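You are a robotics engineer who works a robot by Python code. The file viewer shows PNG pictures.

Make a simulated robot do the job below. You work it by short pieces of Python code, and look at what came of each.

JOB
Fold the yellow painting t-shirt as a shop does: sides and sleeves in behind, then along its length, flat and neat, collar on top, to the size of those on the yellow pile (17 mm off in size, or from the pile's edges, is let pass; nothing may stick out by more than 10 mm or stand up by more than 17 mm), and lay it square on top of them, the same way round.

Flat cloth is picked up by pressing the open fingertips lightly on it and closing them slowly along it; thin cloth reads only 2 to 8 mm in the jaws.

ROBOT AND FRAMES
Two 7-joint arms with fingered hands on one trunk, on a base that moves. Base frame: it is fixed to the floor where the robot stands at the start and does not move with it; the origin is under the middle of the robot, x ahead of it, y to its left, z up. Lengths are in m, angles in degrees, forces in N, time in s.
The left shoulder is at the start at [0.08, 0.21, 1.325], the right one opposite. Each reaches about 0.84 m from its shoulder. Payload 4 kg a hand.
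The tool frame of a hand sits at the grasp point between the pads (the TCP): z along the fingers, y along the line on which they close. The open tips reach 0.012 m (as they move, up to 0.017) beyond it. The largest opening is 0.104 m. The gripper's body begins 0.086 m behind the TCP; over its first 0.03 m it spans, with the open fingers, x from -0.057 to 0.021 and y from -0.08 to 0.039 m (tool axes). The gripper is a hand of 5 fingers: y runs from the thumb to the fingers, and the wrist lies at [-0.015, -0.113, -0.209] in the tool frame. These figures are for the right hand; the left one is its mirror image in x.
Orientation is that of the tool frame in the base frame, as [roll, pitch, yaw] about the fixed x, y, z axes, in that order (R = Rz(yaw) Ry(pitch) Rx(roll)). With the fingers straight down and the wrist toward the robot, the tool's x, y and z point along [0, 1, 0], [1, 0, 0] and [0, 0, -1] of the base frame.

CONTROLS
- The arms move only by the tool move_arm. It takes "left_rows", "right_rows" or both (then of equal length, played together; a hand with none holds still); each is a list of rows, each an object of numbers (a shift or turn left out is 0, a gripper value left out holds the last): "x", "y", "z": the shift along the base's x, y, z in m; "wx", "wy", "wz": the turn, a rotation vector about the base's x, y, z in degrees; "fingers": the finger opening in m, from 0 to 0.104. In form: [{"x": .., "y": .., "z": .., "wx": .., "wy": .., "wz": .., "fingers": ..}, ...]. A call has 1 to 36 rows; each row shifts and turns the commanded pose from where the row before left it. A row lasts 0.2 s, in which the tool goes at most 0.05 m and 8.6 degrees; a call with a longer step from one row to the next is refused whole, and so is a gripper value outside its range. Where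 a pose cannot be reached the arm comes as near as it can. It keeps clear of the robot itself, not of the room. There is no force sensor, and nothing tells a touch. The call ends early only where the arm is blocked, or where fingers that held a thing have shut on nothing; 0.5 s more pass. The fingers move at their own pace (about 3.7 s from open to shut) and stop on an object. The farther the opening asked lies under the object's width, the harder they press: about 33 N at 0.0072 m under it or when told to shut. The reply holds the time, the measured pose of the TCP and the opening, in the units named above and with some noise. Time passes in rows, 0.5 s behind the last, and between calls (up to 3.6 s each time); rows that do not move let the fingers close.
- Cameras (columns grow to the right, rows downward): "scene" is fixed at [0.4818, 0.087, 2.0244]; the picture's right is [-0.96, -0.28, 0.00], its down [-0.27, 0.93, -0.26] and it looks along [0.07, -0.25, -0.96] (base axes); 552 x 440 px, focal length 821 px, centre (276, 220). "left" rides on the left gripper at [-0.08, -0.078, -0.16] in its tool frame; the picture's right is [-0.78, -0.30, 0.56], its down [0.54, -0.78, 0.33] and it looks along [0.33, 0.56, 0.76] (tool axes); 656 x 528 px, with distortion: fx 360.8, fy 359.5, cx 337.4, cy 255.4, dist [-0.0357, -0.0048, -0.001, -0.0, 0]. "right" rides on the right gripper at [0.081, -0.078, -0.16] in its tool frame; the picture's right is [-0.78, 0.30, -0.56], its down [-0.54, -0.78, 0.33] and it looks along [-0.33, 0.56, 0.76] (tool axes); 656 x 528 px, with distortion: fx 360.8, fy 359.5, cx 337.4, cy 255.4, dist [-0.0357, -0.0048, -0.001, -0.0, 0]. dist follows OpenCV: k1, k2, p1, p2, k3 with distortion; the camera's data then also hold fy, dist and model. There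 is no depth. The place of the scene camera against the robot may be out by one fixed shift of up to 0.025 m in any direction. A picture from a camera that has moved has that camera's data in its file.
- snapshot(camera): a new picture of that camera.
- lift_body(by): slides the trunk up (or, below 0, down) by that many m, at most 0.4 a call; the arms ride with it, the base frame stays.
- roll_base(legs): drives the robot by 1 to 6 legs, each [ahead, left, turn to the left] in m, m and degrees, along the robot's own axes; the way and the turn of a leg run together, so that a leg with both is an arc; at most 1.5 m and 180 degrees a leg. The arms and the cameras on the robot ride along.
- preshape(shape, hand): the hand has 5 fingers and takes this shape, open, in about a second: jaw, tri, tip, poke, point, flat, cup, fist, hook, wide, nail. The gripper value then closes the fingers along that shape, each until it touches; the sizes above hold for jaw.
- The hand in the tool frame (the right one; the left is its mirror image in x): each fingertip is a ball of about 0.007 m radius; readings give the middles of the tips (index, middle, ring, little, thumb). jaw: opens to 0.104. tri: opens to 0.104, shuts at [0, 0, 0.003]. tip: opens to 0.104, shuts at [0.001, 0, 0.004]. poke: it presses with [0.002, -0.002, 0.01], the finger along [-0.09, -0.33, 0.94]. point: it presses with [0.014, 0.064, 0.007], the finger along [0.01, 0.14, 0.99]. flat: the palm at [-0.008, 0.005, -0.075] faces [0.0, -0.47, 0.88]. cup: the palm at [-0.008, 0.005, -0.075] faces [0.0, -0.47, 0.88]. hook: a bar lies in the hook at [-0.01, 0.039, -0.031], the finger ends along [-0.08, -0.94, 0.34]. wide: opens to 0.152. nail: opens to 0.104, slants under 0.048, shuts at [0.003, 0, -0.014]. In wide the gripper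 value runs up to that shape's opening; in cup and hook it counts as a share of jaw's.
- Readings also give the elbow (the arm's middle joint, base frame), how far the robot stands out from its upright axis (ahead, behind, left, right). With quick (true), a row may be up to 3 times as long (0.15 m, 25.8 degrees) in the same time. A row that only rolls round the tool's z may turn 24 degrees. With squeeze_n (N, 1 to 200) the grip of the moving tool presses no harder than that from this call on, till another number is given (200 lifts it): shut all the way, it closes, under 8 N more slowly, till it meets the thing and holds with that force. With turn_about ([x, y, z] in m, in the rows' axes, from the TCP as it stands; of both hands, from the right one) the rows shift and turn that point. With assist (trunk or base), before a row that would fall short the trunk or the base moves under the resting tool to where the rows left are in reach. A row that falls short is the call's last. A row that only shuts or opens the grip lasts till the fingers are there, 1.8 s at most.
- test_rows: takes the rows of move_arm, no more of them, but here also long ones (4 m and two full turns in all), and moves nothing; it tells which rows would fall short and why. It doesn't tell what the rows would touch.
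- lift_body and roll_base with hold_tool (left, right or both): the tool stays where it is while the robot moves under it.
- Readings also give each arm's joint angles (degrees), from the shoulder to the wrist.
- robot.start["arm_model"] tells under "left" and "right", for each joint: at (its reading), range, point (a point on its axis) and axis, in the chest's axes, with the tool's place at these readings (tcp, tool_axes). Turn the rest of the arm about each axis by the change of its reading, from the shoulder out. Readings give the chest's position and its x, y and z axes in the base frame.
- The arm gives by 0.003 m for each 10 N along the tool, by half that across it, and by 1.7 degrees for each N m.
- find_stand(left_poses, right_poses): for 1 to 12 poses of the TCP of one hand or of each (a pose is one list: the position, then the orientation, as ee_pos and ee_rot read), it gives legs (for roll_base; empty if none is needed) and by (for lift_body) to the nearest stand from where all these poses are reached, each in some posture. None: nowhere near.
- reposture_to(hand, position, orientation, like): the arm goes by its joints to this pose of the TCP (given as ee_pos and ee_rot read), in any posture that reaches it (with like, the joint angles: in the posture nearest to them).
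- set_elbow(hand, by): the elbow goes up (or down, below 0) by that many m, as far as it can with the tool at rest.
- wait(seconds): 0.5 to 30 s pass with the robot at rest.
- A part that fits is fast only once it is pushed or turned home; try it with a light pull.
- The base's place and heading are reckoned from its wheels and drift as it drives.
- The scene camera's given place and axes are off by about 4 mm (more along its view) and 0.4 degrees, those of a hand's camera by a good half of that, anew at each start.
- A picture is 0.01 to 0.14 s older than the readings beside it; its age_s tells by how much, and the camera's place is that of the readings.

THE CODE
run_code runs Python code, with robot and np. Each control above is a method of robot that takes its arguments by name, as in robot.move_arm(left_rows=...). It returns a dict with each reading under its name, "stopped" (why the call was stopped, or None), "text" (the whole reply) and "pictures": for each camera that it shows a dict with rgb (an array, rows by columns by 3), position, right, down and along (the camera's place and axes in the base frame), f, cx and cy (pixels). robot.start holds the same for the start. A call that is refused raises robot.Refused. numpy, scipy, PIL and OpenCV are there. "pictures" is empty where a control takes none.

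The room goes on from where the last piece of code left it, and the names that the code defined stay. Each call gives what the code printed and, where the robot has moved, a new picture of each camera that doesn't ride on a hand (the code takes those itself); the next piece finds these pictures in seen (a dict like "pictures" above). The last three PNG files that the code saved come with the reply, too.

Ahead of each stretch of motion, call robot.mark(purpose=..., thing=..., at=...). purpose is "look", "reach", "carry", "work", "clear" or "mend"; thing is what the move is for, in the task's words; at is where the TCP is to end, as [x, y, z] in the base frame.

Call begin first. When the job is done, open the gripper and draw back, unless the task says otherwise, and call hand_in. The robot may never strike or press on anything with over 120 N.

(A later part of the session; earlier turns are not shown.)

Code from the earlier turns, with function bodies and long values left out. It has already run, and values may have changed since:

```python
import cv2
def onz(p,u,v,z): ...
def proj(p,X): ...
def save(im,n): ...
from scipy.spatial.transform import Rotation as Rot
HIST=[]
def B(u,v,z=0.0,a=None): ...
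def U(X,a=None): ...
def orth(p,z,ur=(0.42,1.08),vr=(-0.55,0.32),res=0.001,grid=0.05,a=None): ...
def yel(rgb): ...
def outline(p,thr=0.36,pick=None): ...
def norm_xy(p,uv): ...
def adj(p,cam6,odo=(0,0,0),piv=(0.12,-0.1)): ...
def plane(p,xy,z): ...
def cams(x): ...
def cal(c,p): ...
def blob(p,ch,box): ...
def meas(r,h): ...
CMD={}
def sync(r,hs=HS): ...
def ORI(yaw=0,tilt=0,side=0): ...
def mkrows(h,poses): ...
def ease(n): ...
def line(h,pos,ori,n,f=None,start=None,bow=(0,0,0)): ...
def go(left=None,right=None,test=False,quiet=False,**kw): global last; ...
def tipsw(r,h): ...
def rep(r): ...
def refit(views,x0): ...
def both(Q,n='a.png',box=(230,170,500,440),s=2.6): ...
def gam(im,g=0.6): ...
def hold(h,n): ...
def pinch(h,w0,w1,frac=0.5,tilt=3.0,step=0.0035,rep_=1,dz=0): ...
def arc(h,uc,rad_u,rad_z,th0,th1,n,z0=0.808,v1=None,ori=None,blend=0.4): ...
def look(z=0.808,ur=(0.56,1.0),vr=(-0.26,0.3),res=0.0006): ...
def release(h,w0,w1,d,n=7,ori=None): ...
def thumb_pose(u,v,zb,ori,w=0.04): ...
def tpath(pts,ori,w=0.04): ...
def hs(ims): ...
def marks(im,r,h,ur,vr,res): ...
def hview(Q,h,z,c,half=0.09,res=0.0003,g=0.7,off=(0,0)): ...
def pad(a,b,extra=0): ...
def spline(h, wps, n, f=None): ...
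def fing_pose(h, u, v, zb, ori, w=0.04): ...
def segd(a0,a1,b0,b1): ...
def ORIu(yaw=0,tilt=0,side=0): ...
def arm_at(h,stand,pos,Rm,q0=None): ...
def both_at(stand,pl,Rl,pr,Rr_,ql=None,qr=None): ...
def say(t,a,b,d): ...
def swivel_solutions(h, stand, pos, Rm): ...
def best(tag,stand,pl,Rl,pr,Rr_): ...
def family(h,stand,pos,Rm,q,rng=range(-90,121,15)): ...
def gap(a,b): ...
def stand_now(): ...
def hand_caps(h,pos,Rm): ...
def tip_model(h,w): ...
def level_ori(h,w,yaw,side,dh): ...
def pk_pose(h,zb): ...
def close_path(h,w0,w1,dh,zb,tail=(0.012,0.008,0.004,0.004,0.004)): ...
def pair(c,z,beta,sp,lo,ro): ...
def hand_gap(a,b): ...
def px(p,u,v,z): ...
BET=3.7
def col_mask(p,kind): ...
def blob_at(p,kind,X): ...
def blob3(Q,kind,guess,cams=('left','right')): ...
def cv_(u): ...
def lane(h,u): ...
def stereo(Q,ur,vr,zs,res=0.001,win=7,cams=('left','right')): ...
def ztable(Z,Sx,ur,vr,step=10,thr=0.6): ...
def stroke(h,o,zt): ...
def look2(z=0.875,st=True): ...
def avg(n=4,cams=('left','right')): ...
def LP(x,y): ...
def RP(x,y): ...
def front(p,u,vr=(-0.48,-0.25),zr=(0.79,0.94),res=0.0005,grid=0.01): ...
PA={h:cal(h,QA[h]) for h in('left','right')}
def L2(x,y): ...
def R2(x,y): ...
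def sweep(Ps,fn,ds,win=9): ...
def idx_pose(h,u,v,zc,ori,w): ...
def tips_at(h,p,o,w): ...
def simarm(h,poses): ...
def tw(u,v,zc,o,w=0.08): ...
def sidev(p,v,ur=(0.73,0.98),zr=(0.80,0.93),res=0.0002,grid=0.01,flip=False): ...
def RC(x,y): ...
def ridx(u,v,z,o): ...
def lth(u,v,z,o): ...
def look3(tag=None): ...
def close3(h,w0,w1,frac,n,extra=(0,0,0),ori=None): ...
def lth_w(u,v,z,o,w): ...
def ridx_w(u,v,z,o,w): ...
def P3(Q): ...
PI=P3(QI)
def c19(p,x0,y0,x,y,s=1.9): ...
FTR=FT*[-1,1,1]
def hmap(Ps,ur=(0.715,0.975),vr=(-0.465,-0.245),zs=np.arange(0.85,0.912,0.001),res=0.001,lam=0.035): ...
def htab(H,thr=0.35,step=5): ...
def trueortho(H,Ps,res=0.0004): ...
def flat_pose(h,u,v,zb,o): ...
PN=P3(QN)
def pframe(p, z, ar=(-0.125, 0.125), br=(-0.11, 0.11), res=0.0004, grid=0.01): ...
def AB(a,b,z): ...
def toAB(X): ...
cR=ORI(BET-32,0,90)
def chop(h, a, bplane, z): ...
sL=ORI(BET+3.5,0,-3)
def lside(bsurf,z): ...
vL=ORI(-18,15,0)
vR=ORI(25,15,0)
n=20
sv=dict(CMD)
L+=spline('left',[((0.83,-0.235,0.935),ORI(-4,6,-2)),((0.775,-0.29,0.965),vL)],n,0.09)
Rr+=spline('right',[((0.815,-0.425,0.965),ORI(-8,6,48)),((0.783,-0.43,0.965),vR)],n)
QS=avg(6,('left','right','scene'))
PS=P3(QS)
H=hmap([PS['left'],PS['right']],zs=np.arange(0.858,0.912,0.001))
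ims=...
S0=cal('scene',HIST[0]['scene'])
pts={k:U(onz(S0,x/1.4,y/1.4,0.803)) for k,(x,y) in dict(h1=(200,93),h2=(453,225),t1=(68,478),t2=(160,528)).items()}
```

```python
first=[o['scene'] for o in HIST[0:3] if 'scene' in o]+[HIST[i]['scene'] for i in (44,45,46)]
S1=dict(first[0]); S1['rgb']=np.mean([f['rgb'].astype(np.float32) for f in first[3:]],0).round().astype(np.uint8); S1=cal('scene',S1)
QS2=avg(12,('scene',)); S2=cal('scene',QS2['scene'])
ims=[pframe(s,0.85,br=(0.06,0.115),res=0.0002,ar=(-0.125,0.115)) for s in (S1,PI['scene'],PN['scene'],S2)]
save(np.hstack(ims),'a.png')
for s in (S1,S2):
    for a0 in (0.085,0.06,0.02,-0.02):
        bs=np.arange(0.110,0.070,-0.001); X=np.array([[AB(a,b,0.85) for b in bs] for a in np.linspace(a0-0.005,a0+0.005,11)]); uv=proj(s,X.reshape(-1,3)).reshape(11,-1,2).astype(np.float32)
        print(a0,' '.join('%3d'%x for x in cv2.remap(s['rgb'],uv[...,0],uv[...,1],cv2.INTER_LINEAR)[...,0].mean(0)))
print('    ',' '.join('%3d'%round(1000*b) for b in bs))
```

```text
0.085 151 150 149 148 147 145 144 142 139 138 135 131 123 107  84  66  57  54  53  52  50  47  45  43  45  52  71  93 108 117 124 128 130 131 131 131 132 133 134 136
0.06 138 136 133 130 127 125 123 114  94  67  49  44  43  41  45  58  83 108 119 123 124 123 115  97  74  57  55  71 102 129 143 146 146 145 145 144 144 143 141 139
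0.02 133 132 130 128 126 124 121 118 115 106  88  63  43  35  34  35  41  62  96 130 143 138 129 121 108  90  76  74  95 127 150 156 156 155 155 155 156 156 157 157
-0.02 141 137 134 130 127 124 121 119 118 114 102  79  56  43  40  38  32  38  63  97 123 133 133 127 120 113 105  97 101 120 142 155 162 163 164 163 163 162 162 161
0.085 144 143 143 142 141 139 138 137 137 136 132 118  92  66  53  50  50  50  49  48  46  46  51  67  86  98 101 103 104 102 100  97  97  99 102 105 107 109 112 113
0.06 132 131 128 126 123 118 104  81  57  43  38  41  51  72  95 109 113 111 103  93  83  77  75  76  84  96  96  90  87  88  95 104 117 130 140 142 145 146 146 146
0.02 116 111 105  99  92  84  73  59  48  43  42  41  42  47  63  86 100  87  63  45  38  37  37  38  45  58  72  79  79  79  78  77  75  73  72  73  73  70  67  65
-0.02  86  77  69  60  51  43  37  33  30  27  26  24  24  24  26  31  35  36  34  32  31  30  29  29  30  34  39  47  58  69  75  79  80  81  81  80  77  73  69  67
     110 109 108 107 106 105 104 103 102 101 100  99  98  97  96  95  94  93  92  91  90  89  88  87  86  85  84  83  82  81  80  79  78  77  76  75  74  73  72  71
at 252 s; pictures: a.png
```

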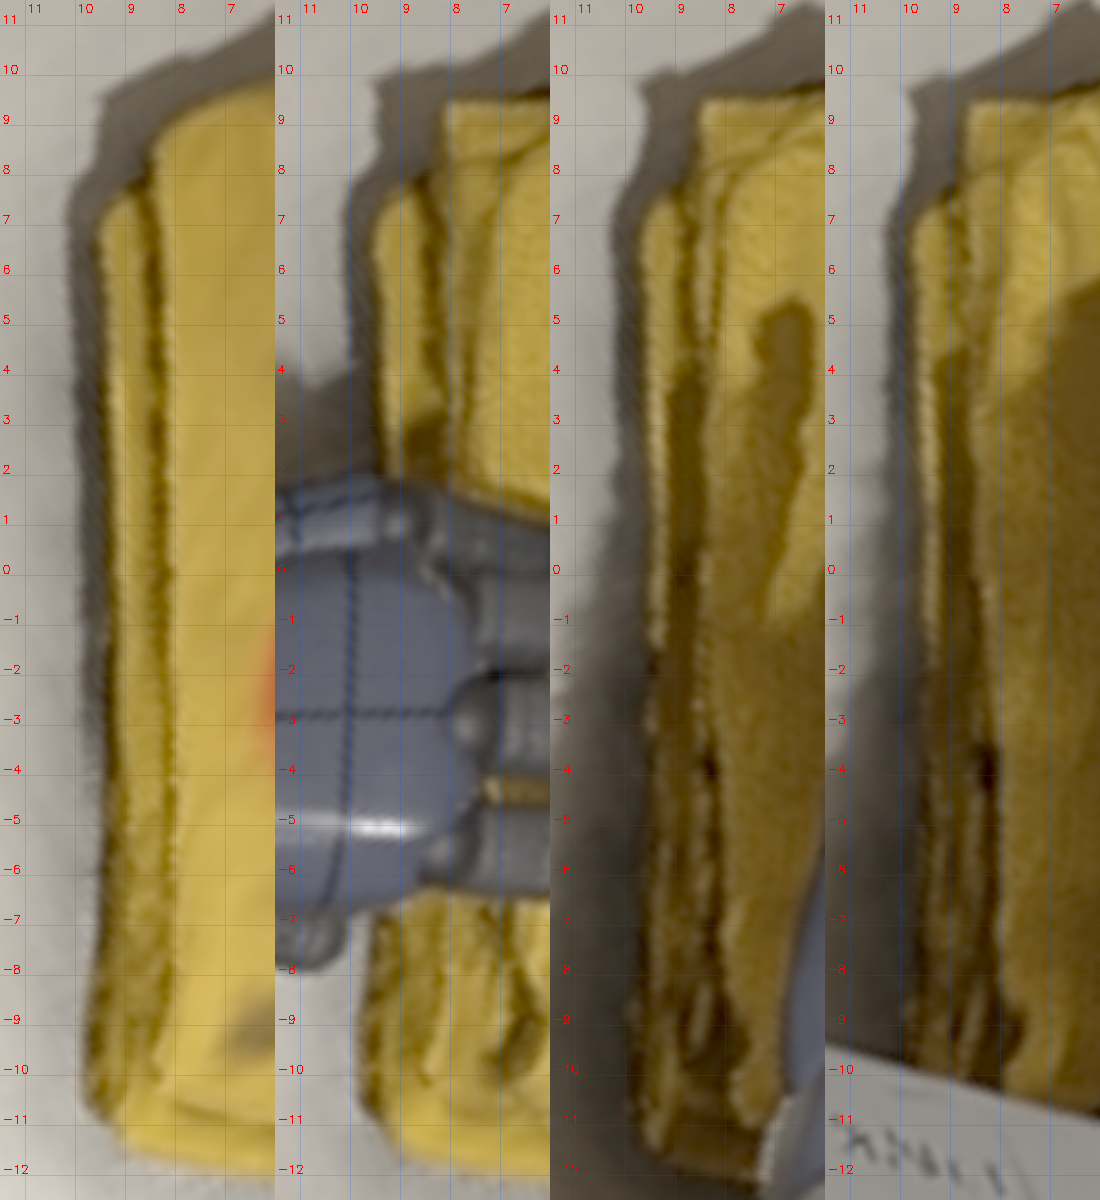

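```python
adir=AB(1,0,0)-AB(0,0,0)
def chop2(a,bp,lean=7,z=0.905):
    piv=AB(a,bp,z-0.044); p=chop('right',a,bp,z); Rl=Rot.from_rotvec(adir*np.radians(lean))
    return piv+Rl.apply(p-piv),Rl*cR
pR,oR=chop2(-0.005,-0.086); print([toAB(pR+oR.apply(f)).round(3).tolist() for f in FTR],'wrist',U(pR+oR.apply([-0.015,-0.113,-0.209])).round(3))
wq=0.07; hL=ORI(BET+3,-1,-11)
def lhold(b,zb): return thumb_pose(*U(AB(-0.05,b,0))[:2],zb,hL,wq)
p=lhold(-0.054,0.862); print([toAB(B(*x)).round(3).tolist() for x in tips_at('left',p,hL,wq)])
def spheres(h,p,o,shape):
    sx=1 if h=='right' else -1
    if shape=='jaw': S=[((0,-0.0425,0.003),.008),((0,-0.05,-0.017),.011),((0,-0.058,-0.05),.014),((0.002,-0.052,-0.085),.021),((0.006,0.042,0.004),.008),((0.008,0.046,-0.036),.011),((0.008,0.028,-0.074),.014),((0.002,-0.01,-0.10),.022),((0.085,-0.085,-0.17),.024),((0.04,-0.085,-0.168),.01),((-0.015,-0.113,-0.209),.06)]
    else: S=[((0.04,0.056,-0.047),.008),((0.036,0.035,-0.058),.011),((0.03,0.005,-0.075),.014),((0.018,-0.025,-0.095),.021),((0.012,0.096,-0.024),.008),((0.01,0.062,-0.05),.011),((0.008,0.028,-0.074),.014),((0.085,-0.085,-0.17),.024),((0.04,-0.085,-0.168),.01),((-0.015,-0.113,-0.209),.06)]
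    return [(p+o.apply([c[0]*sx,c[1],c[2]]),r_) for c,r_ in S]
def gap2(a,b): return min(np.linalg.norm(x[0]-y[0])-x[1]-y[1] for x in spheres('left',a[0],a[1],'jaw') for y in spheres('right',b[0],b[1],'flat'))
print(gap2((p,hL),(pR,oR)))
n=18
e=chop2(-0.005,-0.116)
Rr=spline('right',[((0.815,-0.428,0.965),ORI(-8,6,52)),(tuple(U(e[0])),e[1])],n)
L=spline('left',[((0.81,-0.315,0.945),ORI(-6,7,-6)),(tuple(U(lhold(-0.049,0.892))),hL)],n-3,wq); L+=line('left',lhold(-0.049,0.862),hL,3,start=L[-1])
print([round(gap2(a,b),3) for a,b in zip(L,Rr)]); print([toAB(b[0]+b[1].apply(FTR[3])).round(3).tolist() for b in Rr[::2]])
print(simarm('left',L)[-1],simarm('right',Rr)[-1],max(np.linalg.norm([r_['wx'],r_['wy'],r_['wz']]) for r_ in mkrows('right',Rr)))
t=go(L+line('left',p,hL,3,start=L[-1]),Rr+line('right',pR,oR,3,start=Rr[-1]),test=True)
```

```text
[[0.064, -0.099, 0.916], [0.075, -0.097, 0.893], [0.065, -0.094, 0.871], [0.04, -0.09, 0.849], [0.018, -0.1, 0.944]] wrist [ 0.644 -0.509  0.883]
[[0.034, -0.056, 0.868], [0.033, -0.039, 0.864], [0.034, -0.022, 0.865], [0.034, -0.004, 0.875], [-0.051, -0.054, 0.869]]
0.016899792879990373
[np.float64(0.029), np.float64(0.033), np.float64(0.037), np.float64(0.043), np.float64(0.048), np.float64(0.054), np.float64(0.058), np.float64(0.06), np.float64(0.06), np.float64(0.057), np.float64(0.055), np.float64(0.055), np.float64(0.057), np.float64(0.062), np.float64(0.058), np.float64(0.056), np.float64(0.053), np.float64(0.051)]
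[[0.014, -0.104, 1.018], [0.018, -0.117, 1.011], [0.023, -0.131, 0.999], [0.026, -0.142, 0.979], [0.027, -0.148, 0.952], [0.03, -0.146, 0.927], [0.033, -0.14, 0.9], [0.036, -0.131, 0.875], [0.039, -0.123, 0.856]]
(array([-30.,  65., -84.,  27.,  34., -55.,  94.]), array([ 0.625, -0.093,  1.17 ]), array([ 0.726, -0.36 ,  1.076])) (array([ 23.,  19.,  -1.,  42., 112., -61., -28.]), array([ 0.409, -0.402,  1.01 ]), array([ 0.645, -0.539,  0.883])) 8.012568098459562
every row is in reach
left fingertips at the last pose, as now bent (base frame): [[0.775, -0.6, 0.868], [0.777, -0.584, 0.865], [0.779, -0.566, 0.864], [0.782, -0.549, 0.878], [0.672, -0.582, 0.87]]
right fingertips at the last pose, as now bent (base frame): [[0.786, -0.648, 0.916], [0.797, -0.648, 0.893], [0.789, -0.643, 0.871], [0.765, -0.631, 0.851], [0.742, -0.642, 0.944]]
at 252 s; pictures: scene
```

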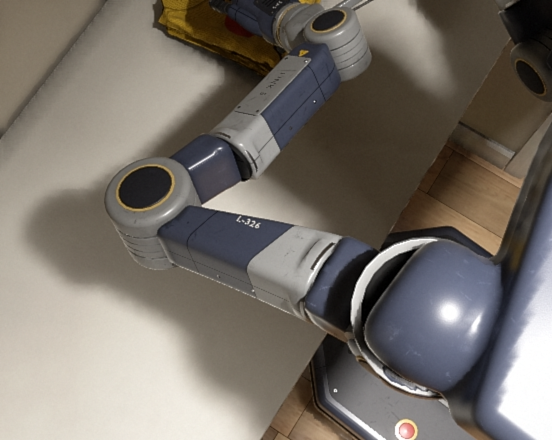

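```python
hL=ORI(BET+3,0,-7)
p=lhold(-0.054,0.863); print([toAB(B(*x)).round(3).tolist() for x in tips_at('left',p,hL,wq)],gap2((p,hL),(pR,oR)))
L=spline('left',[((0.81,-0.315,0.945),ORI(-6,7,-4)),(tuple(U(lhold(-0.049,0.892))),hL)],n-3,wq); L+=line('left',lhold(-0.049,0.863),hL,3,start=L[-1])
print(min(gap2(a,b) for a,b in zip(L,Rr)))
robot.mark(purpose="mend",thing="right edge of the yellow t-shirt, tucked in to the pile's width",at=[float(x) for x in pR])
L+=line('left',p,hL,6,start=L[-1])+[(p,hL,None)]*3; Rr+=line('right',pR,oR,6,start=Rr[-1])+[(pR,oR,None)]*3
r=go(L,Rr)
print([toAB(np.array(r['right_ee_pos'])+oR.apply(f)).round(3).tolist() for f in r['right_fingertips']])
print([toAB(np.array(r['left_ee_pos'])+hL.apply(f)).round(3).tolist() for f in r['left_fingertips']])
QT=avg(3,('left','right','scene')); PT=P3(QT)
save(gam(np.hstack([QT['left']['rgb'],QT['right']['rgb']]),0.6),'b.png')
save(np.hstack([pframe(PT[c],0.868,br=(-0.12,0.12)) for c in ('left','right','scene')]),'a.png'); print(toAB(PT['left']['position']))
```

```text
[[0.034, -0.056, 0.87], [0.034, -0.039, 0.868], [0.034, -0.021, 0.869], [0.034, -0.005, 0.881], [-0.051, -0.054, 0.87]] 0.013126307087599851
0.028566393279185254
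stopped None t 257.6 out [0.68, 0.27, 0.3, 0.38] chest z 1.2993
  left uvz [ 0.8403 -0.406   0.873 ] err mm [-1.1  0.9  0. ] rot err [ 0.2  0.1 -0.2] w 0.0723 elb [ 0.61 -0.11  1.17]
     tips [[-0.0054, 0.042, 0.0045], [0.0107, 0.0421, 0.0031], [0.028, 0.0431, 0.0005], [0.0419, 0.0437, -0.0123], [0.0002, -0.0425, 0.0026]] low [0.8621 0.8616 0.8621 0.8732 0.8635]
  right uvz [ 0.8415 -0.3808  0.9127] err mm [-1.2  0.8  0. ] rot err [-0.2  0.2 -0.1] w 0.0959 elb [ 0.39 -0.39  1.  ]
     tips [[0.0124, 0.0962, -0.0248], [-0.0108, 0.1062, -0.0198], [-0.0328, 0.0977, -0.024], [-0.0547, 0.0777, -0.0408], [0.0398, 0.0563, -0.0472]] low [0.9092 0.886  0.8643 0.8423 0.9369]
[[0.062, -0.098, 0.916], [0.073, -0.097, 0.893], [0.064, -0.093, 0.871], [0.038, -0.094, 0.849], [0.017, -0.1, 0.944]]
[[0.033, -0.054, 0.869], [0.033, -0.038, 0.869], [0.033, -0.021, 0.869], [0.032, -0.005, 0.88], [-0.051, -0.053, 0.87]]
[-0.07961356 -0.11568248  1.03795571]
at 258 s; pictures: scene, b.png, a.png
```

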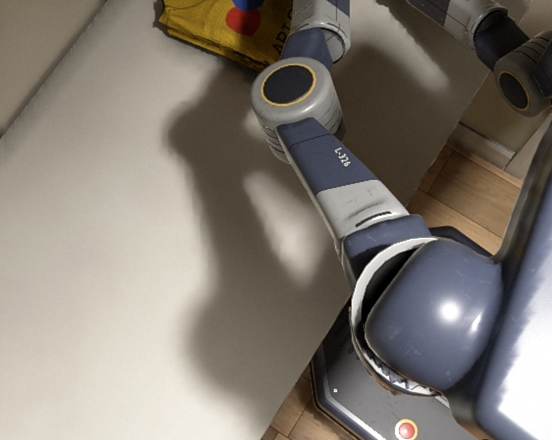

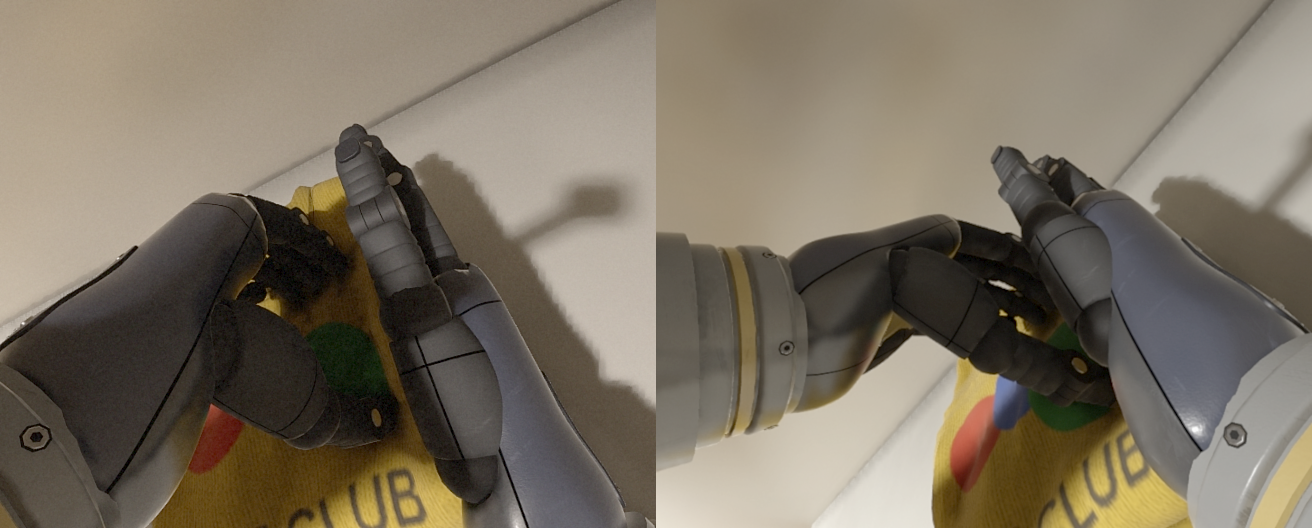

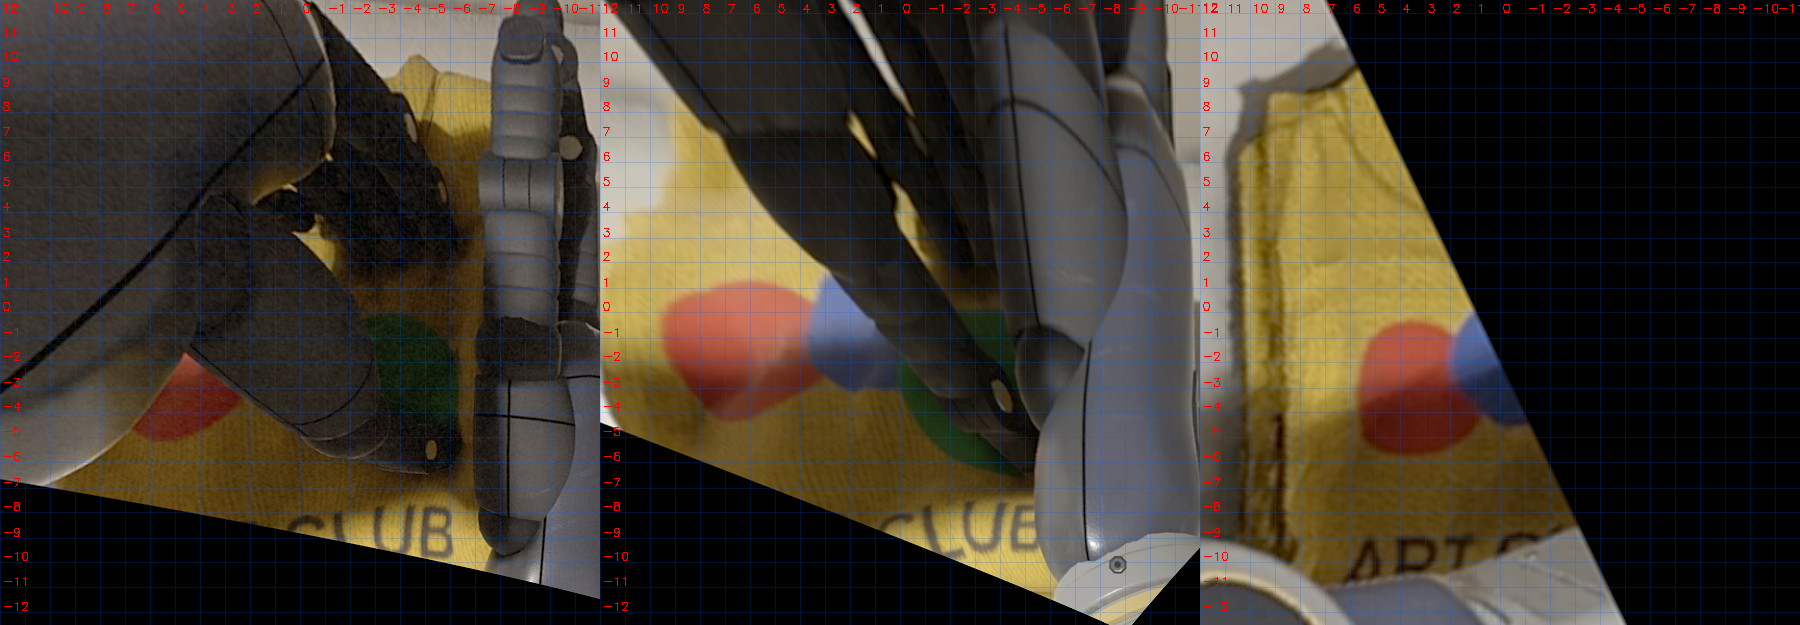

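```python
pO,oO=chop2(-0.005,-0.116)
R1=line('right',pO,oO,5)
sv=CMD['right']; CMD['right']=(pO,oO)
R2=spline('right',[((0.815,-0.425,0.965),ORI(-8,6,48)),((0.783,-0.43,0.965),ORI(25,15,0))],22)
CMD['right']=sv
Rr=R1+R2
pL,oL=CMD['left']
L0=hold('left',4)
L1=line('left',pL+np.array([0,0,0.035]),oL,5)
sv=CMD['left']; CMD['left']=L1[-1][:2]
L2=spline('left',[((0.785,-0.33,0.945),ORI(-8,8,-3)),((0.775,-0.29,0.965),ORI(-18,15,0))],14)
CMD['left']=sv
Ll=L0+L1+L2
Ll,Rr=pad(Ll,Rr)
print(len(Ll),U(pL),U(CMD['right'][0]),U(pO))
print([round(1000*gap2(a,b)) for a,b in zip(Ll,Rr)])
print([round(1000*hand_gap(a,b)) for a,b in zip(Ll,Rr)])
t=go(Ll,Rr,test=True)
```

```text
27 [ 0.84145811 -0.40682744  0.87297764] [ 0.84271088 -0.38161822  0.91265447] [ 0.84464685 -0.41155568  0.91265447]
[17, 24, 32, 38, 43, 44, 46, 47, 48, 42, 32, 26, 26, 32, 42, 52, 57, 59, 59, 57, 54, 51, 47, 40, 34, 30, 26]
[-15, -10, -4, 2, 8, 11, 14, 17, 17, 22, 29, 30, 30, 36, 46, 56, 61, 63, 63, 61, 58, 55, 51, 44, 38, 34, 30]
every row is in reach
left fingertips at the last pose, as now bent (base frame): [[0.719, -0.486, 0.973], [0.728, -0.472, 0.973], [0.737, -0.457, 0.976], [0.742, -0.444, 0.989], [0.652, -0.438, 0.952]]
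right fingertips at the last pose, as now bent (base frame): [[0.744, -0.569, 1.014], [0.759, -0.589, 1.012], [0.755, -0.612, 1.014], [0.736, -0.639, 1.024], [0.696, -0.55, 1.025]]
at 258 s; pictures: scene
```

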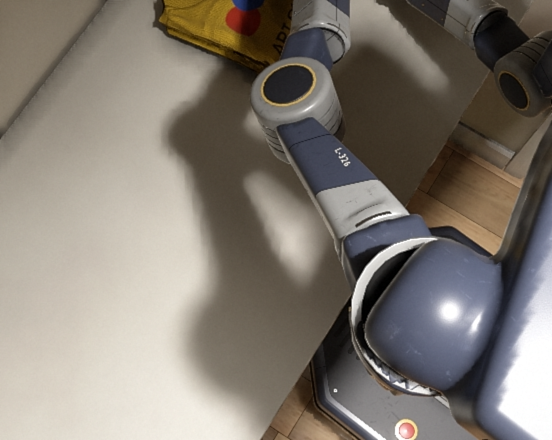

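```python
robot.mark(purpose='clear',thing='yellow painting t-shirt',at=[float(x) for x in Rr[-1][0]])
r=go(Ll,Rr)
Q=avg(5); Pq=P3(Q)
save(np.hstack([gam(Q['left']['rgb'],0.6),gam(Q['right']['rgb'],0.6)]),'a.png')
save(np.hstack([pframe(Pq['left'],0.870),pframe(Pq['right'],0.870)]),'b.png')
H=hmap([Pq['left'],Pq['right']]); htab(H)
```

```text
stopped None t 263.4 out [0.63, 0.27, 0.32, 0.38] chest z 1.2993
  left uvz [ 0.7736 -0.2889  0.9656] err mm [-1.4  1.1  0.6] rot err [-0.1  0.2  0.1] w 0.0723 elb [0.68 0.07 1.2 ]
     tips [[-0.0054, 0.042, 0.0045], [0.0107, 0.0421, 0.0031], [0.028, 0.0427, -0.0008], [0.0419, 0.0437, -0.0123], [0.0002, -0.0425, 0.0026]] low [0.9651 0.9664 0.9703 0.9816 0.9452]
  right uvz [ 0.7819 -0.4292  0.9648] err mm [-1.1  0.8 -0.2] rot err [-0.1  0.1 -0.2] w 0.0959 elb [ 0.38 -0.42  1.01]
     tips [[0.0124, 0.0962, -0.0248], [-0.0108, 0.1062, -0.0198], [-0.0328, 0.0977, -0.024], [-0.055, 0.0757, -0.0356], [0.0398, 0.0563, -0.0472]] low [1.0065 1.0043 1.0062 1.0118 1.0178]
  u \ v -249 -259 -269 -279 -289 -299 -309 -319 -329 -339 -349 -359 -369 -379 -389 -399 -409 -419 -429 -439 -449 -459
0.971    854    .    .    .    .    .  852  852  850  856  850  870  869  868  868  870  870  868  851  850  852  850
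0.961    890    .    .    .    .    .  861  858  856  856  855  855  856  857  858  857  858  859  850  853  850  850
0.951    893    .    .    .    .    .  868  862  862  863  863  863  864  864  861  885  865  854  854  850  850  850
0.941    894  894    .  867    .    .  876  867  870  870  871  870  871  869  865  863  862  858  858  851  850  854
0.931    859  862  857  856  855  852  883  854  850  878  878  878  878  869  865  866  863  860  857  854  851  861
0.921    861  864  863  860  857  854    .  850  856  885  886  885  885  876  874  866  865  860  854  854  852  869
0.911    861  864  865  860  860  855  853  851  862  850  893  893  892  876  873  868  869  862  858  856  879  879
0.901    863  866  867  867  866  861  857  851  862  861  901  900  898  873  871  871  871  864  863  856  884  851
0.891    866  868  868  869  871  869    .  857  856  862  908  908  904  873  873  873  868  856  855  856  894  854
0.881    868  868  868  871  871  873  857  856  861  863  912  850  850  874  875  876  871  864  865  857  901  852
0.871    869  868  869  879  880  880  865  865  865  869  869  850  853  865  866  865  860  859  867  858  857  857
0.861    870  870  870  876  872  872  873  857  874  874  876  858  859  865  872  872  865  866  872  863  863  862
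0.851    872  872  872  878  873  872  873  864  874  874  870  867  867  870  878  876  867  867  867  867  867    .
0.841    874  875  874  881  874  877  879  868  871  872  871  872  873  873  875  874  870  869  869  871  872    .
0.831    874  874  874  882  878  879  881  871  869  869  874  874  876  876  876  882  874  870  870  877  865  865
0.821    872  873  873  882  879  881  886  874  870  869  869  873  873  876  878  874  874  871  870  878  867  867
0.811    875  875  875  874  877  877  877  878  873  872  871  876  873  869  869  872  872  870  869  879  876    .
0.801    884  875  874  873  874  873  875  878  880  877  871  871  867  865  868  869  871  870  870  879    .  860
0.791      .  873  874  873  872  872  880  882  880  884  872  879  867  866  875  878  873  873  868  869    .  865
0.781      .  865  872  873  879  876  880  883  879  887  872  884  867  868  871  880  876  875  869  869  867  866
0.771    864    .  870  871  879  877  878  879  878  875  869  874  869  870  873  873  871  872  873  868  867  867
0.761      .  862  870  873  880  877  877  877  876  871  868  870  869  870  872  873  872  871  872  869    .  862
0.751    850  866  870  873  876  877  876  876  874  870  867  867  869  869  871  870  873  872  875    .    .    .
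0.741    850    .  870  870  871  873  871  868  866  866  865  863  870  869  870  866  874  850    .    .    .    .
0.731      .  867    .    .    .  867  868  868  867  860  850  850  863  861  863  864  868    .    .    .    .    .
0.721      .    .    .    .    .    .    .  850  850  852  850  850  850  850  850  850    .    .    .    .    .    .
at 263 s; pictures: scene, a.png, b.png
```

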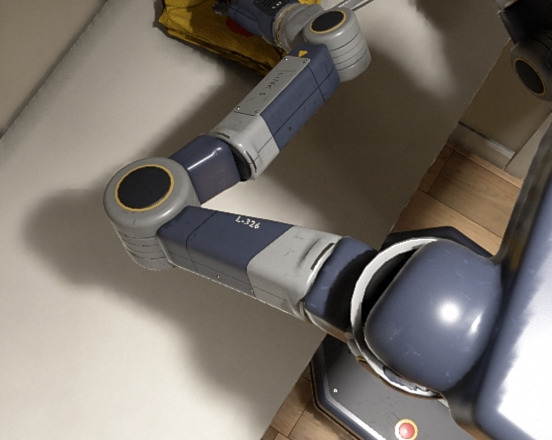

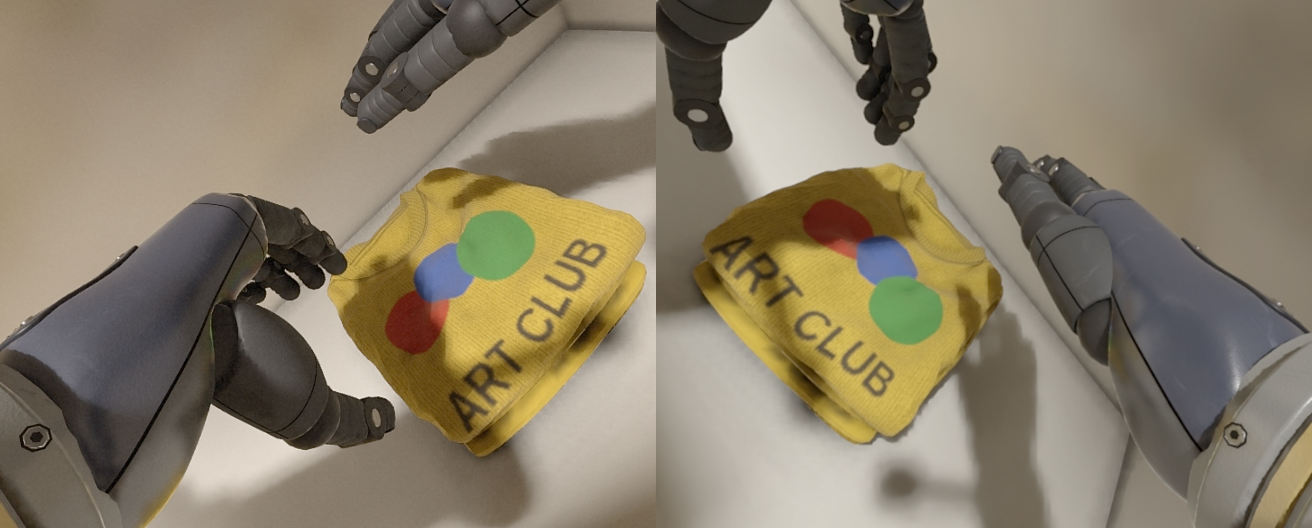

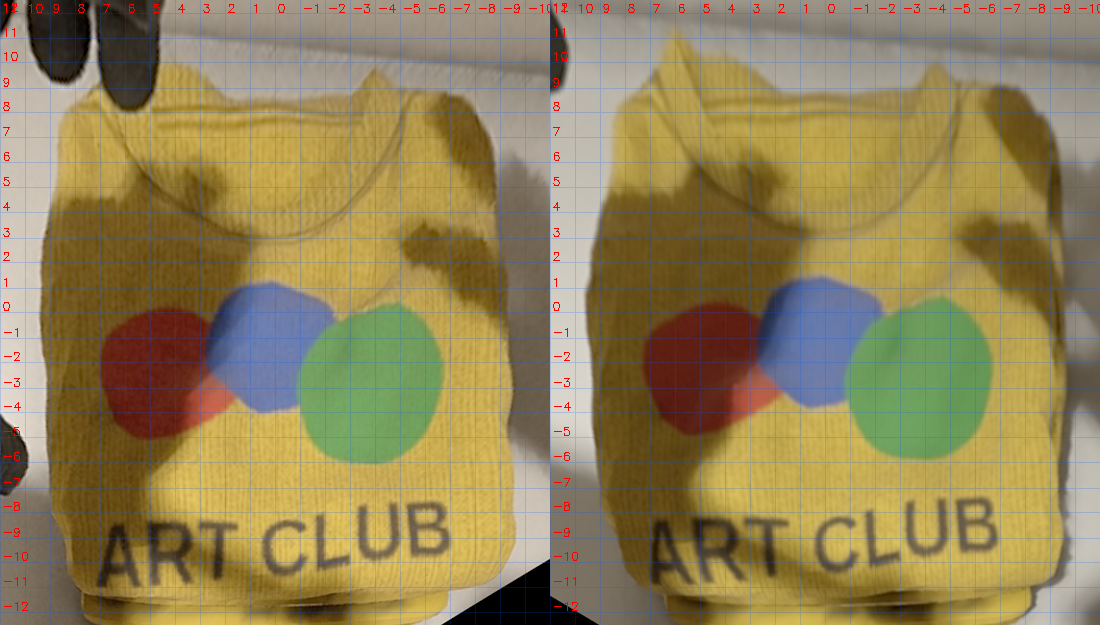

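```python
rows=[]
for z in (0.872,0.861,0.85):
    rows.append(np.hstack([pframe(Pq['left'],z,br=(0.115-0.045,0.115)if False else (0.06,0.115),res=0.0003),pframe(Pq['right'],z,br=(0.06,0.115),res=0.0003),pframe(Pq['left'],z,br=(-0.115,-0.06),res=0.0003),pframe(Pq['right'],z,br=(-0.115,-0.06),res=0.0003)]))
save(np.hstack(rows[:2]),'a.png'); save(rows[2],'b.png')
save(np.hstack([cv2.resize(gam(Q['left']['rgb'],0.6)[150:480,310:656],None,fx=2.2,fy=2.2,interpolation=cv2.INTER_CUBIC),cv2.resize(gam(Q['right']['rgb'],0.6)[140:470,20:366],None,fx=2.2,fy=2.2,interpolation=cv2.INTER_CUBIC)]),'c.png')
for h in Pq: print(h,toAB(Pq[h]['position']))
```

```text
left [-0.2012476   0.03733869  1.09801095]
right [-0.20993178 -0.03851564  1.10140189]
at 263 s; pictures: a.png, b.png, c.png
```

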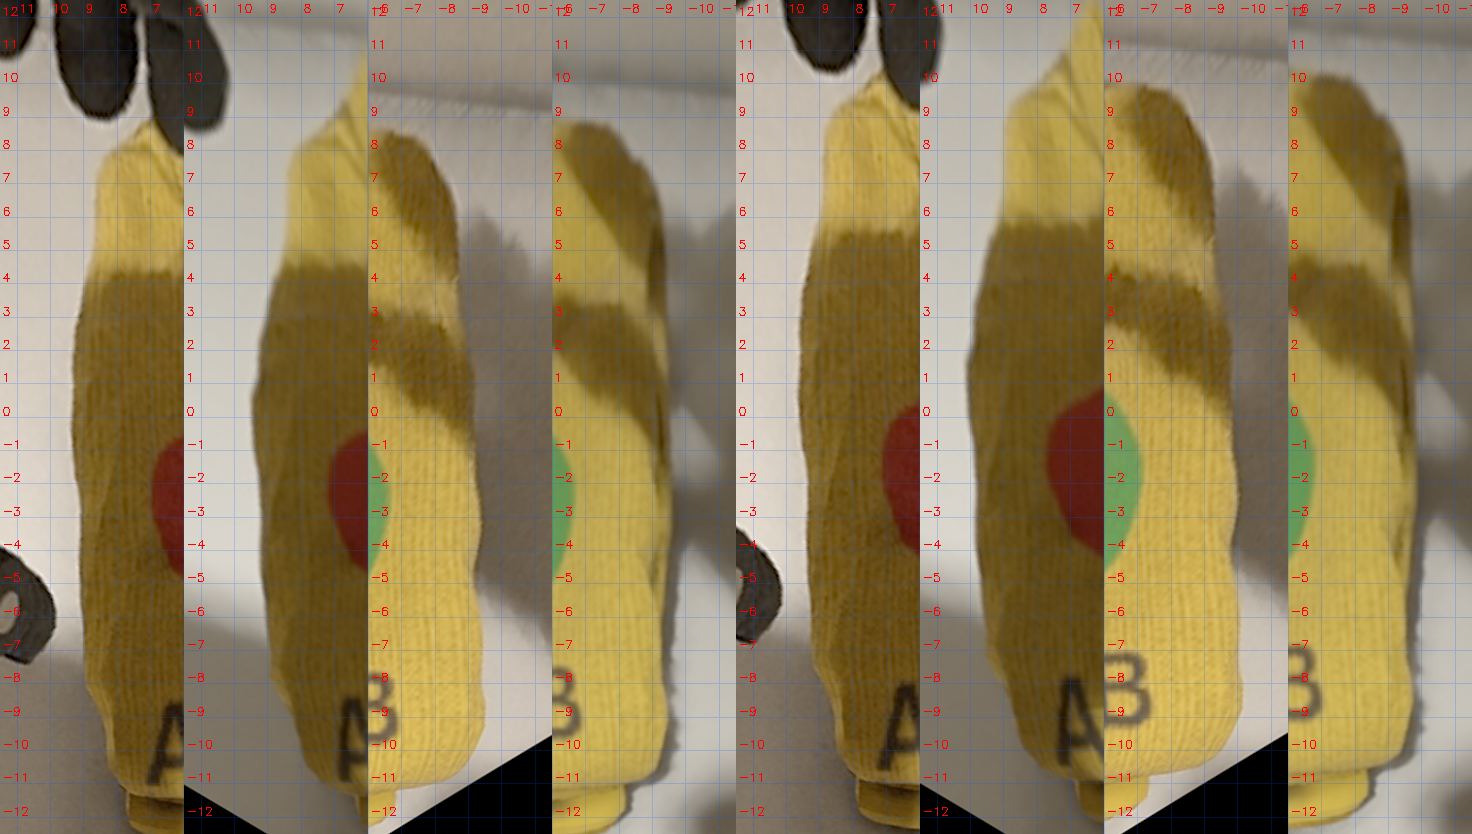

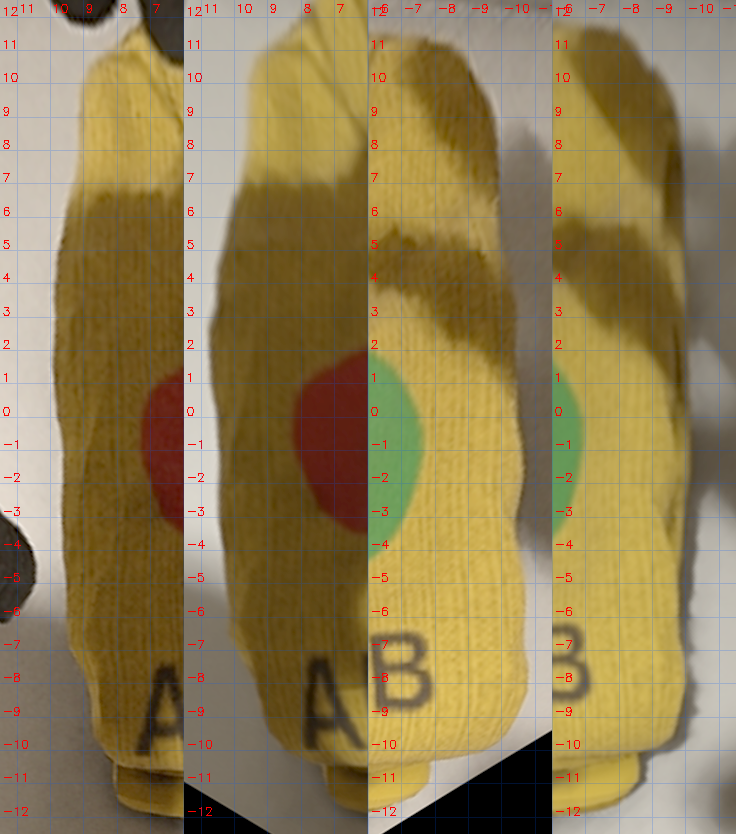

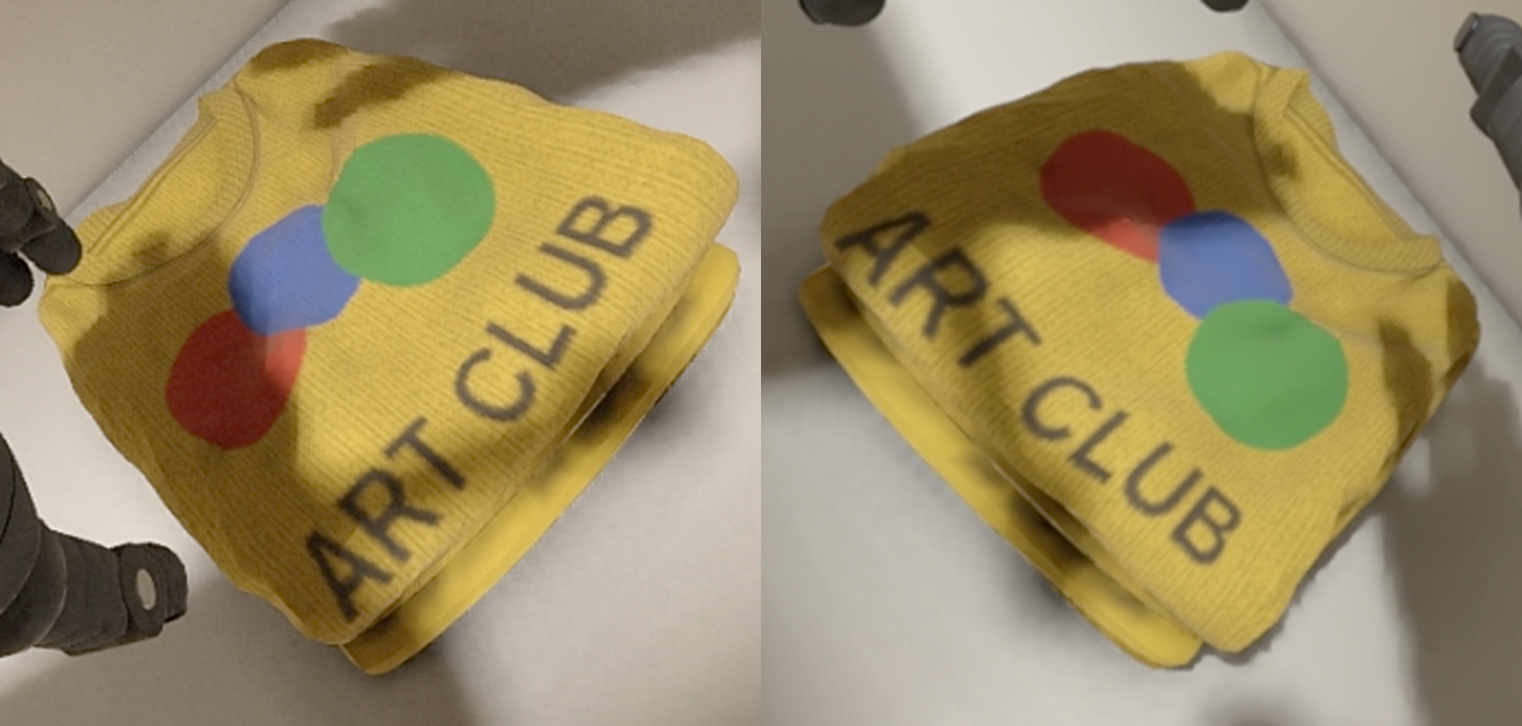

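```python
Q2=avg(10); Pq=P3(Q2)
H=hmap([Pq['left'],Pq['right']],zs=np.arange(0.852,0.895,0.001),lam=0.07)
Z,Sx,ur,vr=H
cm=cv2.applyColorMap(np.clip((Z-0.852)/0.04*255,0,255).astype(np.uint8),cv2.COLORMAP_JET)[...,::-1]
cm=(cm*np.clip(Sx/0.6,0.15,1)[...,None]).astype(np.uint8)
cm=cv2.resize(cm,None,fx=5,fy=5,interpolation=cv2.INTER_NEAREST)
o1=gam(orth(Pq['left'],0.874,ur,vr,0.0004,0),0.6); o2=gam(orth(Pq['right'],0.874,ur,vr,0.0004,0),0.6)
cm=cv2.resize(cm,(o1.shape[1],o1.shape[0]),interpolation=cv2.INTER_NEAREST)
save(np.hstack([o1,cm,o2]),'a.png')
htab(H,thr=0.5)
```

```text
u \ v -249 -259 -269 -279 -289 -299 -309 -319 -329 -339 -349 -359 -369 -379 -389 -399 -409 -419 -429 -439 -449 -459
0.971      .    .    .    .    .    .  852  852  852  856  870  869  869  869  869  870  871  870  870  852  852  852
0.961      .    .    .    .    .    .    .  857  856  856  856  856  857  857  858    .    .    .  852  853  852    .
0.951    893    .    .    .    .    .    .  862  862  863  863  863  864  864  862  884    .  853  854  852  852    .
0.941    894    .    .    .    .    .    .  867  868  870  871  870  871  869  865  863  862  858  857  852  852  854
0.931    859  862  858    .    .  852    .    .  852  878  878  878  878    .  865  865  863  860  857  854  852  861
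0.921    861  864  863  861  857  854    .  852  855  885  886  885  885  863  865  866  865  860  855  854  852  869
0.911    862  864  865  861  860  855  853  852  861  861  893  893  892    .    .  868  868  862  858  857  879    .
0.901    863  866  867  867  866  862  857  852  863  862  872  873  895  873  872  871  871    .  863  856  885    .
0.891    866  867  868  869  870  868    .  856    .  870  862  872  872  873  873  871  876  855  856  857    .    .
0.881    868  868  868  870  871  872    .  856    .  863    .  852  874  874  875  876  870  863  864  857    .    .
0.871    869  869  869  878  871    .    .    .  865  869  869  852  866  866  866  865  860  861  866  858  858  857
0.861    870  870  870  877    .  872    .  865  874  874  874  858  859  865  872    .  864  866  871  862  863  863
0.851    872  872  872  878    .  872  873  864  873  874  869  867  867  870  878    .  866  866  867  867  867    .
0.841    874  875  874  880  875  877  878  868  871  872  870  872  873  873  873  874  869  869  869  871    .    .
0.831    874  874  874  882  878  879  880  870  870  870  870  873  875  874  874  874  873  870  870  876  865  865
0.821    873  874  874  874  879  880  886  875  870  870  869  873  873  874  877  873  873  871  870  878  867  867
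0.811      .  875  874  874  878  878  879  879  874  873  872  876  873  870    .  872  871  870  869  879    .    .
0.801      .  875  874  873  874  874  876  878  880  877  871  871  867  866  869  871  871  870  870  879    .    .
0.791      .    .  873  873  872  873  879  880  880  878  872  870  867  866  875  876  873  873    .  869    .  865
0.781      .    .  872  873  879  876  881  882  879  877  872  867  867  868  872  875  875  874  869  869  867  866
0.771      .    .  870  871  879  877  878  879  878  875  869  874  869  870  872  873  872  872  872  868  867  867
0.761      .    .  870  873  879  878  877  877  876  872  869  870  869  870  872  872  872  872  872  868    .    .
0.751      .    .  870  872  876  876  876  876  874  870  867  867  869  869  871  870  873  872  875    .    .    .
0.741      .    .  870  870  871  873  871  869  866  866  866  864  870  869  870  866  870  852    .    .    .    .
0.731      .    .    .    .    .    .  868  868  868  867    .  852  868  869  867  867  869    .    .    .    .    .
0.721      .    .    .    .    .    .    .    .  852  852  852  852  852  852  852  852    .    .    .    .    .    .
at 263 s; pictures: a.png
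```

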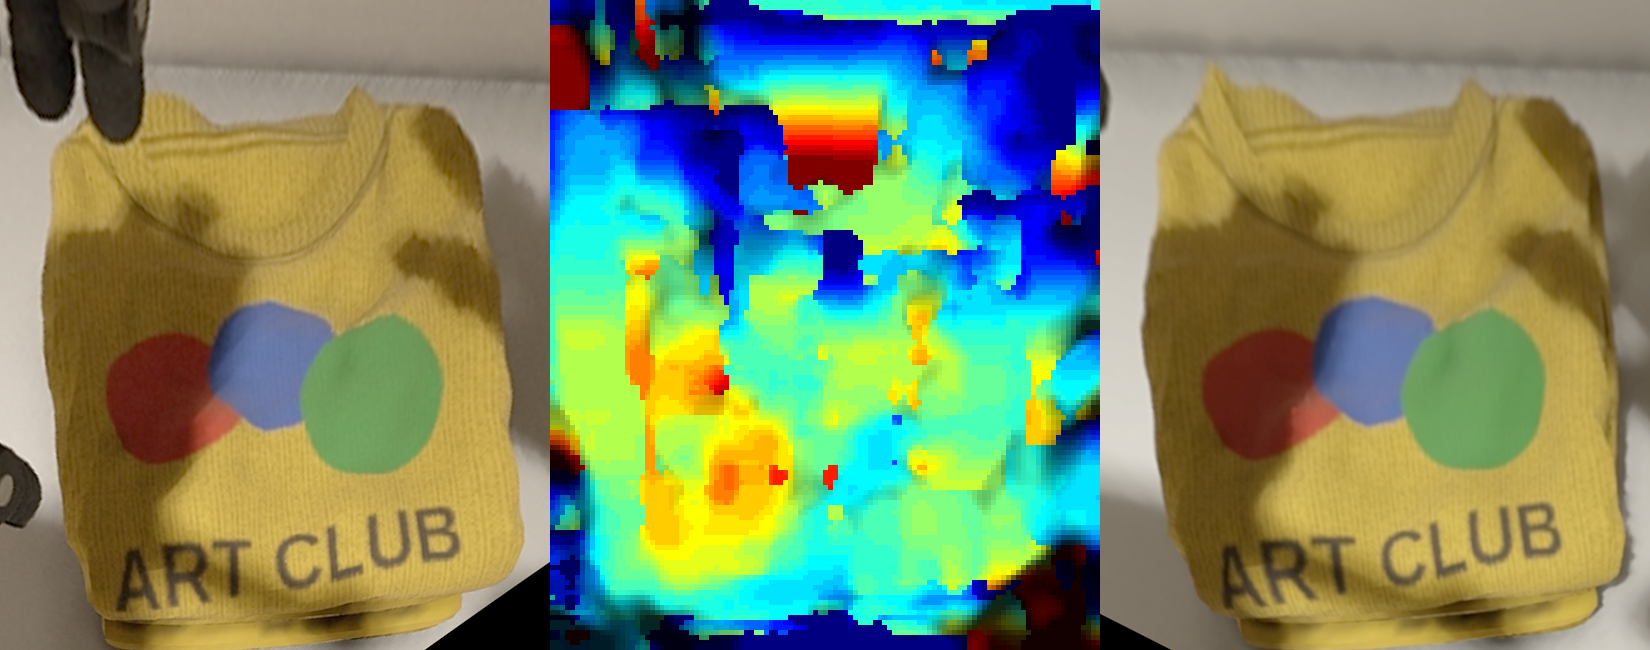

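```python
Ll=line('left',B(0.66,-0.22,1.02),ORI(-22,25,0),16,f=0.104)
Rr=line('right',B(0.66,-0.45,1.02),ORI(22,25,0),16)
print(min(gap2(a,b) for a,b in zip(Ll,Rr)))
t=go(Ll,Rr,test=True)
```

```text
0.030471386809337628
every row is in reach
left fingertips at the last pose, as now bent (base frame): [[0.619, -0.393, 1.035], [0.629, -0.379, 1.035], [0.638, -0.364, 1.038], [0.643, -0.351, 1.051], [0.56, -0.343, 1.0]]
right fingertips at the last pose, as now bent (base frame): [[0.611, -0.565, 1.083], [0.626, -0.587, 1.083], [0.62, -0.61, 1.083], [0.599, -0.635, 1.085], [0.563, -0.544, 1.087]]
at 263 s; pictures: scene
```

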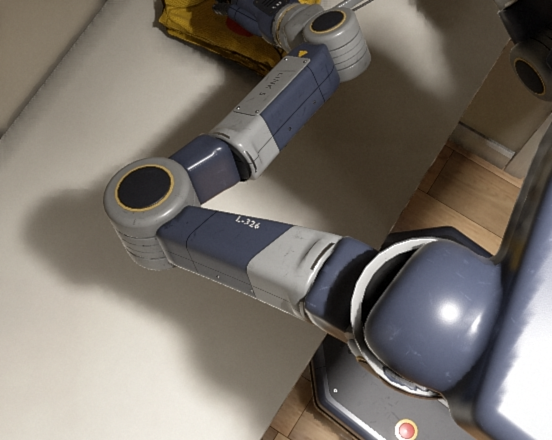

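```python
robot.mark(purpose='clear',thing='yellow painting t-shirt',at=[float(x) for x in Ll[-1][0]])
r=go(Ll,Rr)
Q3=avg(8); Pq3=P3(Q3)
save(np.hstack([gam(Q3['left']['rgb'],0.6),gam(Q3['right']['rgb'],0.6)]),'a.png')
save(np.hstack([pframe(Pq3['left'],0.870,ar=(-0.14,0.135)),pframe(Pq3['right'],0.870,ar=(-0.14,0.135))]),'b.png')
H=hmap([Pq['left'],Pq['right'],Pq3['left'],Pq3['right']],zs=np.arange(0.852,0.9,0.001),lam=0.04); htab(H,thr=0.3)
```

```text
stopped None t 267.2 out [0.5, 0.27, 0.36, 0.42] chest z 1.2993
  left uvz [ 0.6587 -0.2188  1.0207] err mm [-1.3  1.2  0.7] rot err [0.2 0.2 0.2] w 0.1019 elb [0.67 0.1  1.19]
     tips [[-0.0057, 0.0588, 0.0032], [0.0106, 0.0591, 0.0033], [0.0275, 0.06, 0.0005], [0.0427, 0.0567, -0.0195], [-0.0001, -0.0599, 0.0004]] low [1.0354 1.0354 1.0383 1.0551 0.9883]
  right uvz [ 0.6589 -0.4488  1.0203] err mm [-1.1  1.2  0.3] rot err [-0.2  0.1  0.1] w 0.0959 elb [ 0.32 -0.34  1.  ]
     tips [[0.0124, 0.0962, -0.0248], [-0.0108, 0.1062, -0.0198], [-0.0328, 0.0977, -0.024], [-0.055, 0.0757, -0.0356], [0.0398, 0.0563, -0.0472]] low [1.0763 1.076  1.0763 1.0777 1.0797]
  u \ v -249 -259 -269 -279 -289 -299 -309 -319 -329 -339 -349 -359 -369 -379 -389 -399 -409 -419 -429 -439 -449 -459
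0.971    852    .    .    .    .    .  857    .    .    .    .    .  852  852  852  852  852    .  854  866  866  865
0.961      .    .    .    .    .    .  864  863  859  858  858  857  857  858  858  858  860  860  859  857  876    .
0.951    852    .    .  870  869  869  870  868  865  864  864  863  863  863  860  862  866  867  865  852  852    .
0.941    856  861  864  865  870  870  874  870  870  871  871  870  870  865  863  864  864  865  862  852  853  853
0.931    856  863  866  865  871  872  873  873  874  877  878  876  877  867  866  865  864  863  862  855  856  860
0.921    857  866  865  862  861  860    .  864    .  886  886  867  866  864  866  865  864    .    .  857  856  854
0.911    858  858  864  865  861  860  862  862  863  871  868  867  864  864  868  867  867    .    .  860  858  856
0.901    860  859    .  869  864  862  861  863  863  877  870  871  873  870  870  869  870    .    .    .  860  859
0.891    862  862  861    .    .    .  862  862  873    .    .  875  873  870  870  870    .    .    .    .  862  862
0.881    865  864  865  872    .    .    .    .    .    .  862  862  868  870  873    .    .    .    .    .  855  865
0.871    865  865  866  877    .    .    .    .    .    .  867  867  867  867  866    .    .  863    .  868    .  865
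0.861    865  864  869  876    .  865  866  866  870  873  872  869  869  869  871  872  871  868  864    .  864    .
0.851    867  867    .    .    .  871  873  870  874  872  871  868  868  871  875  876  874  872  866  867  867    .
0.841    867  867  868    .  873  873  872  869  870  872  875  873  873  874  874  875  873  872  869  867    .    .
0.831    867  867  867  883  877  874  874  871  869  869  869  873  874  874  875  880  874  872  871  868  867  865
0.821    866  867  867  882  878  878  879  877  871  872  871  873  873  875  876  875  874  872  871  869  867  864
0.811    865  868  868    .  878  877  872    .  874  874  873  875  874  871  872  872  870  870  870  869  865    .
0.801    866  868  869    .  876  875  875  877  879  875  872  872  869  869  869  870  870  870  870  869    .    .
0.791      .  868  870  873  875  874  879  881  880  879  872  871  868  867  872  872  871  871  873  870    .    .
0.781      .  864  870  874    .    .    .  884  880  878  872  868  867  870  872  872  872  875  874  869    .    .
0.771      .  864  868    .    .    .  877  879  879  874  870  869  871  871  873  873  872  874  874  869  868    .
0.761      .    .    .    .    .  877  877  878  876  873  869  869  871  871  873  873  873  873  874  876  870    .
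0.751    864    .    .    .  877  877  876  876  875  870  868  868  870  870  872  873  874  873  875  874    .    .
0.741    874    .    .    .  871  874  873  870  867  867    .  868  870  870  872  867  864  876    .    .    .    .
0.731    881    .    .    .    .  854  855  856  857  857  859  860  865  866  867  866  865    .    .    .    .    .
0.721      .    .    .    .    .    .  859  859  859  858  858  856  855  854  860  860  860    .    .    .    .    .
at 267 s; pictures: scene, a.png, b.png
```

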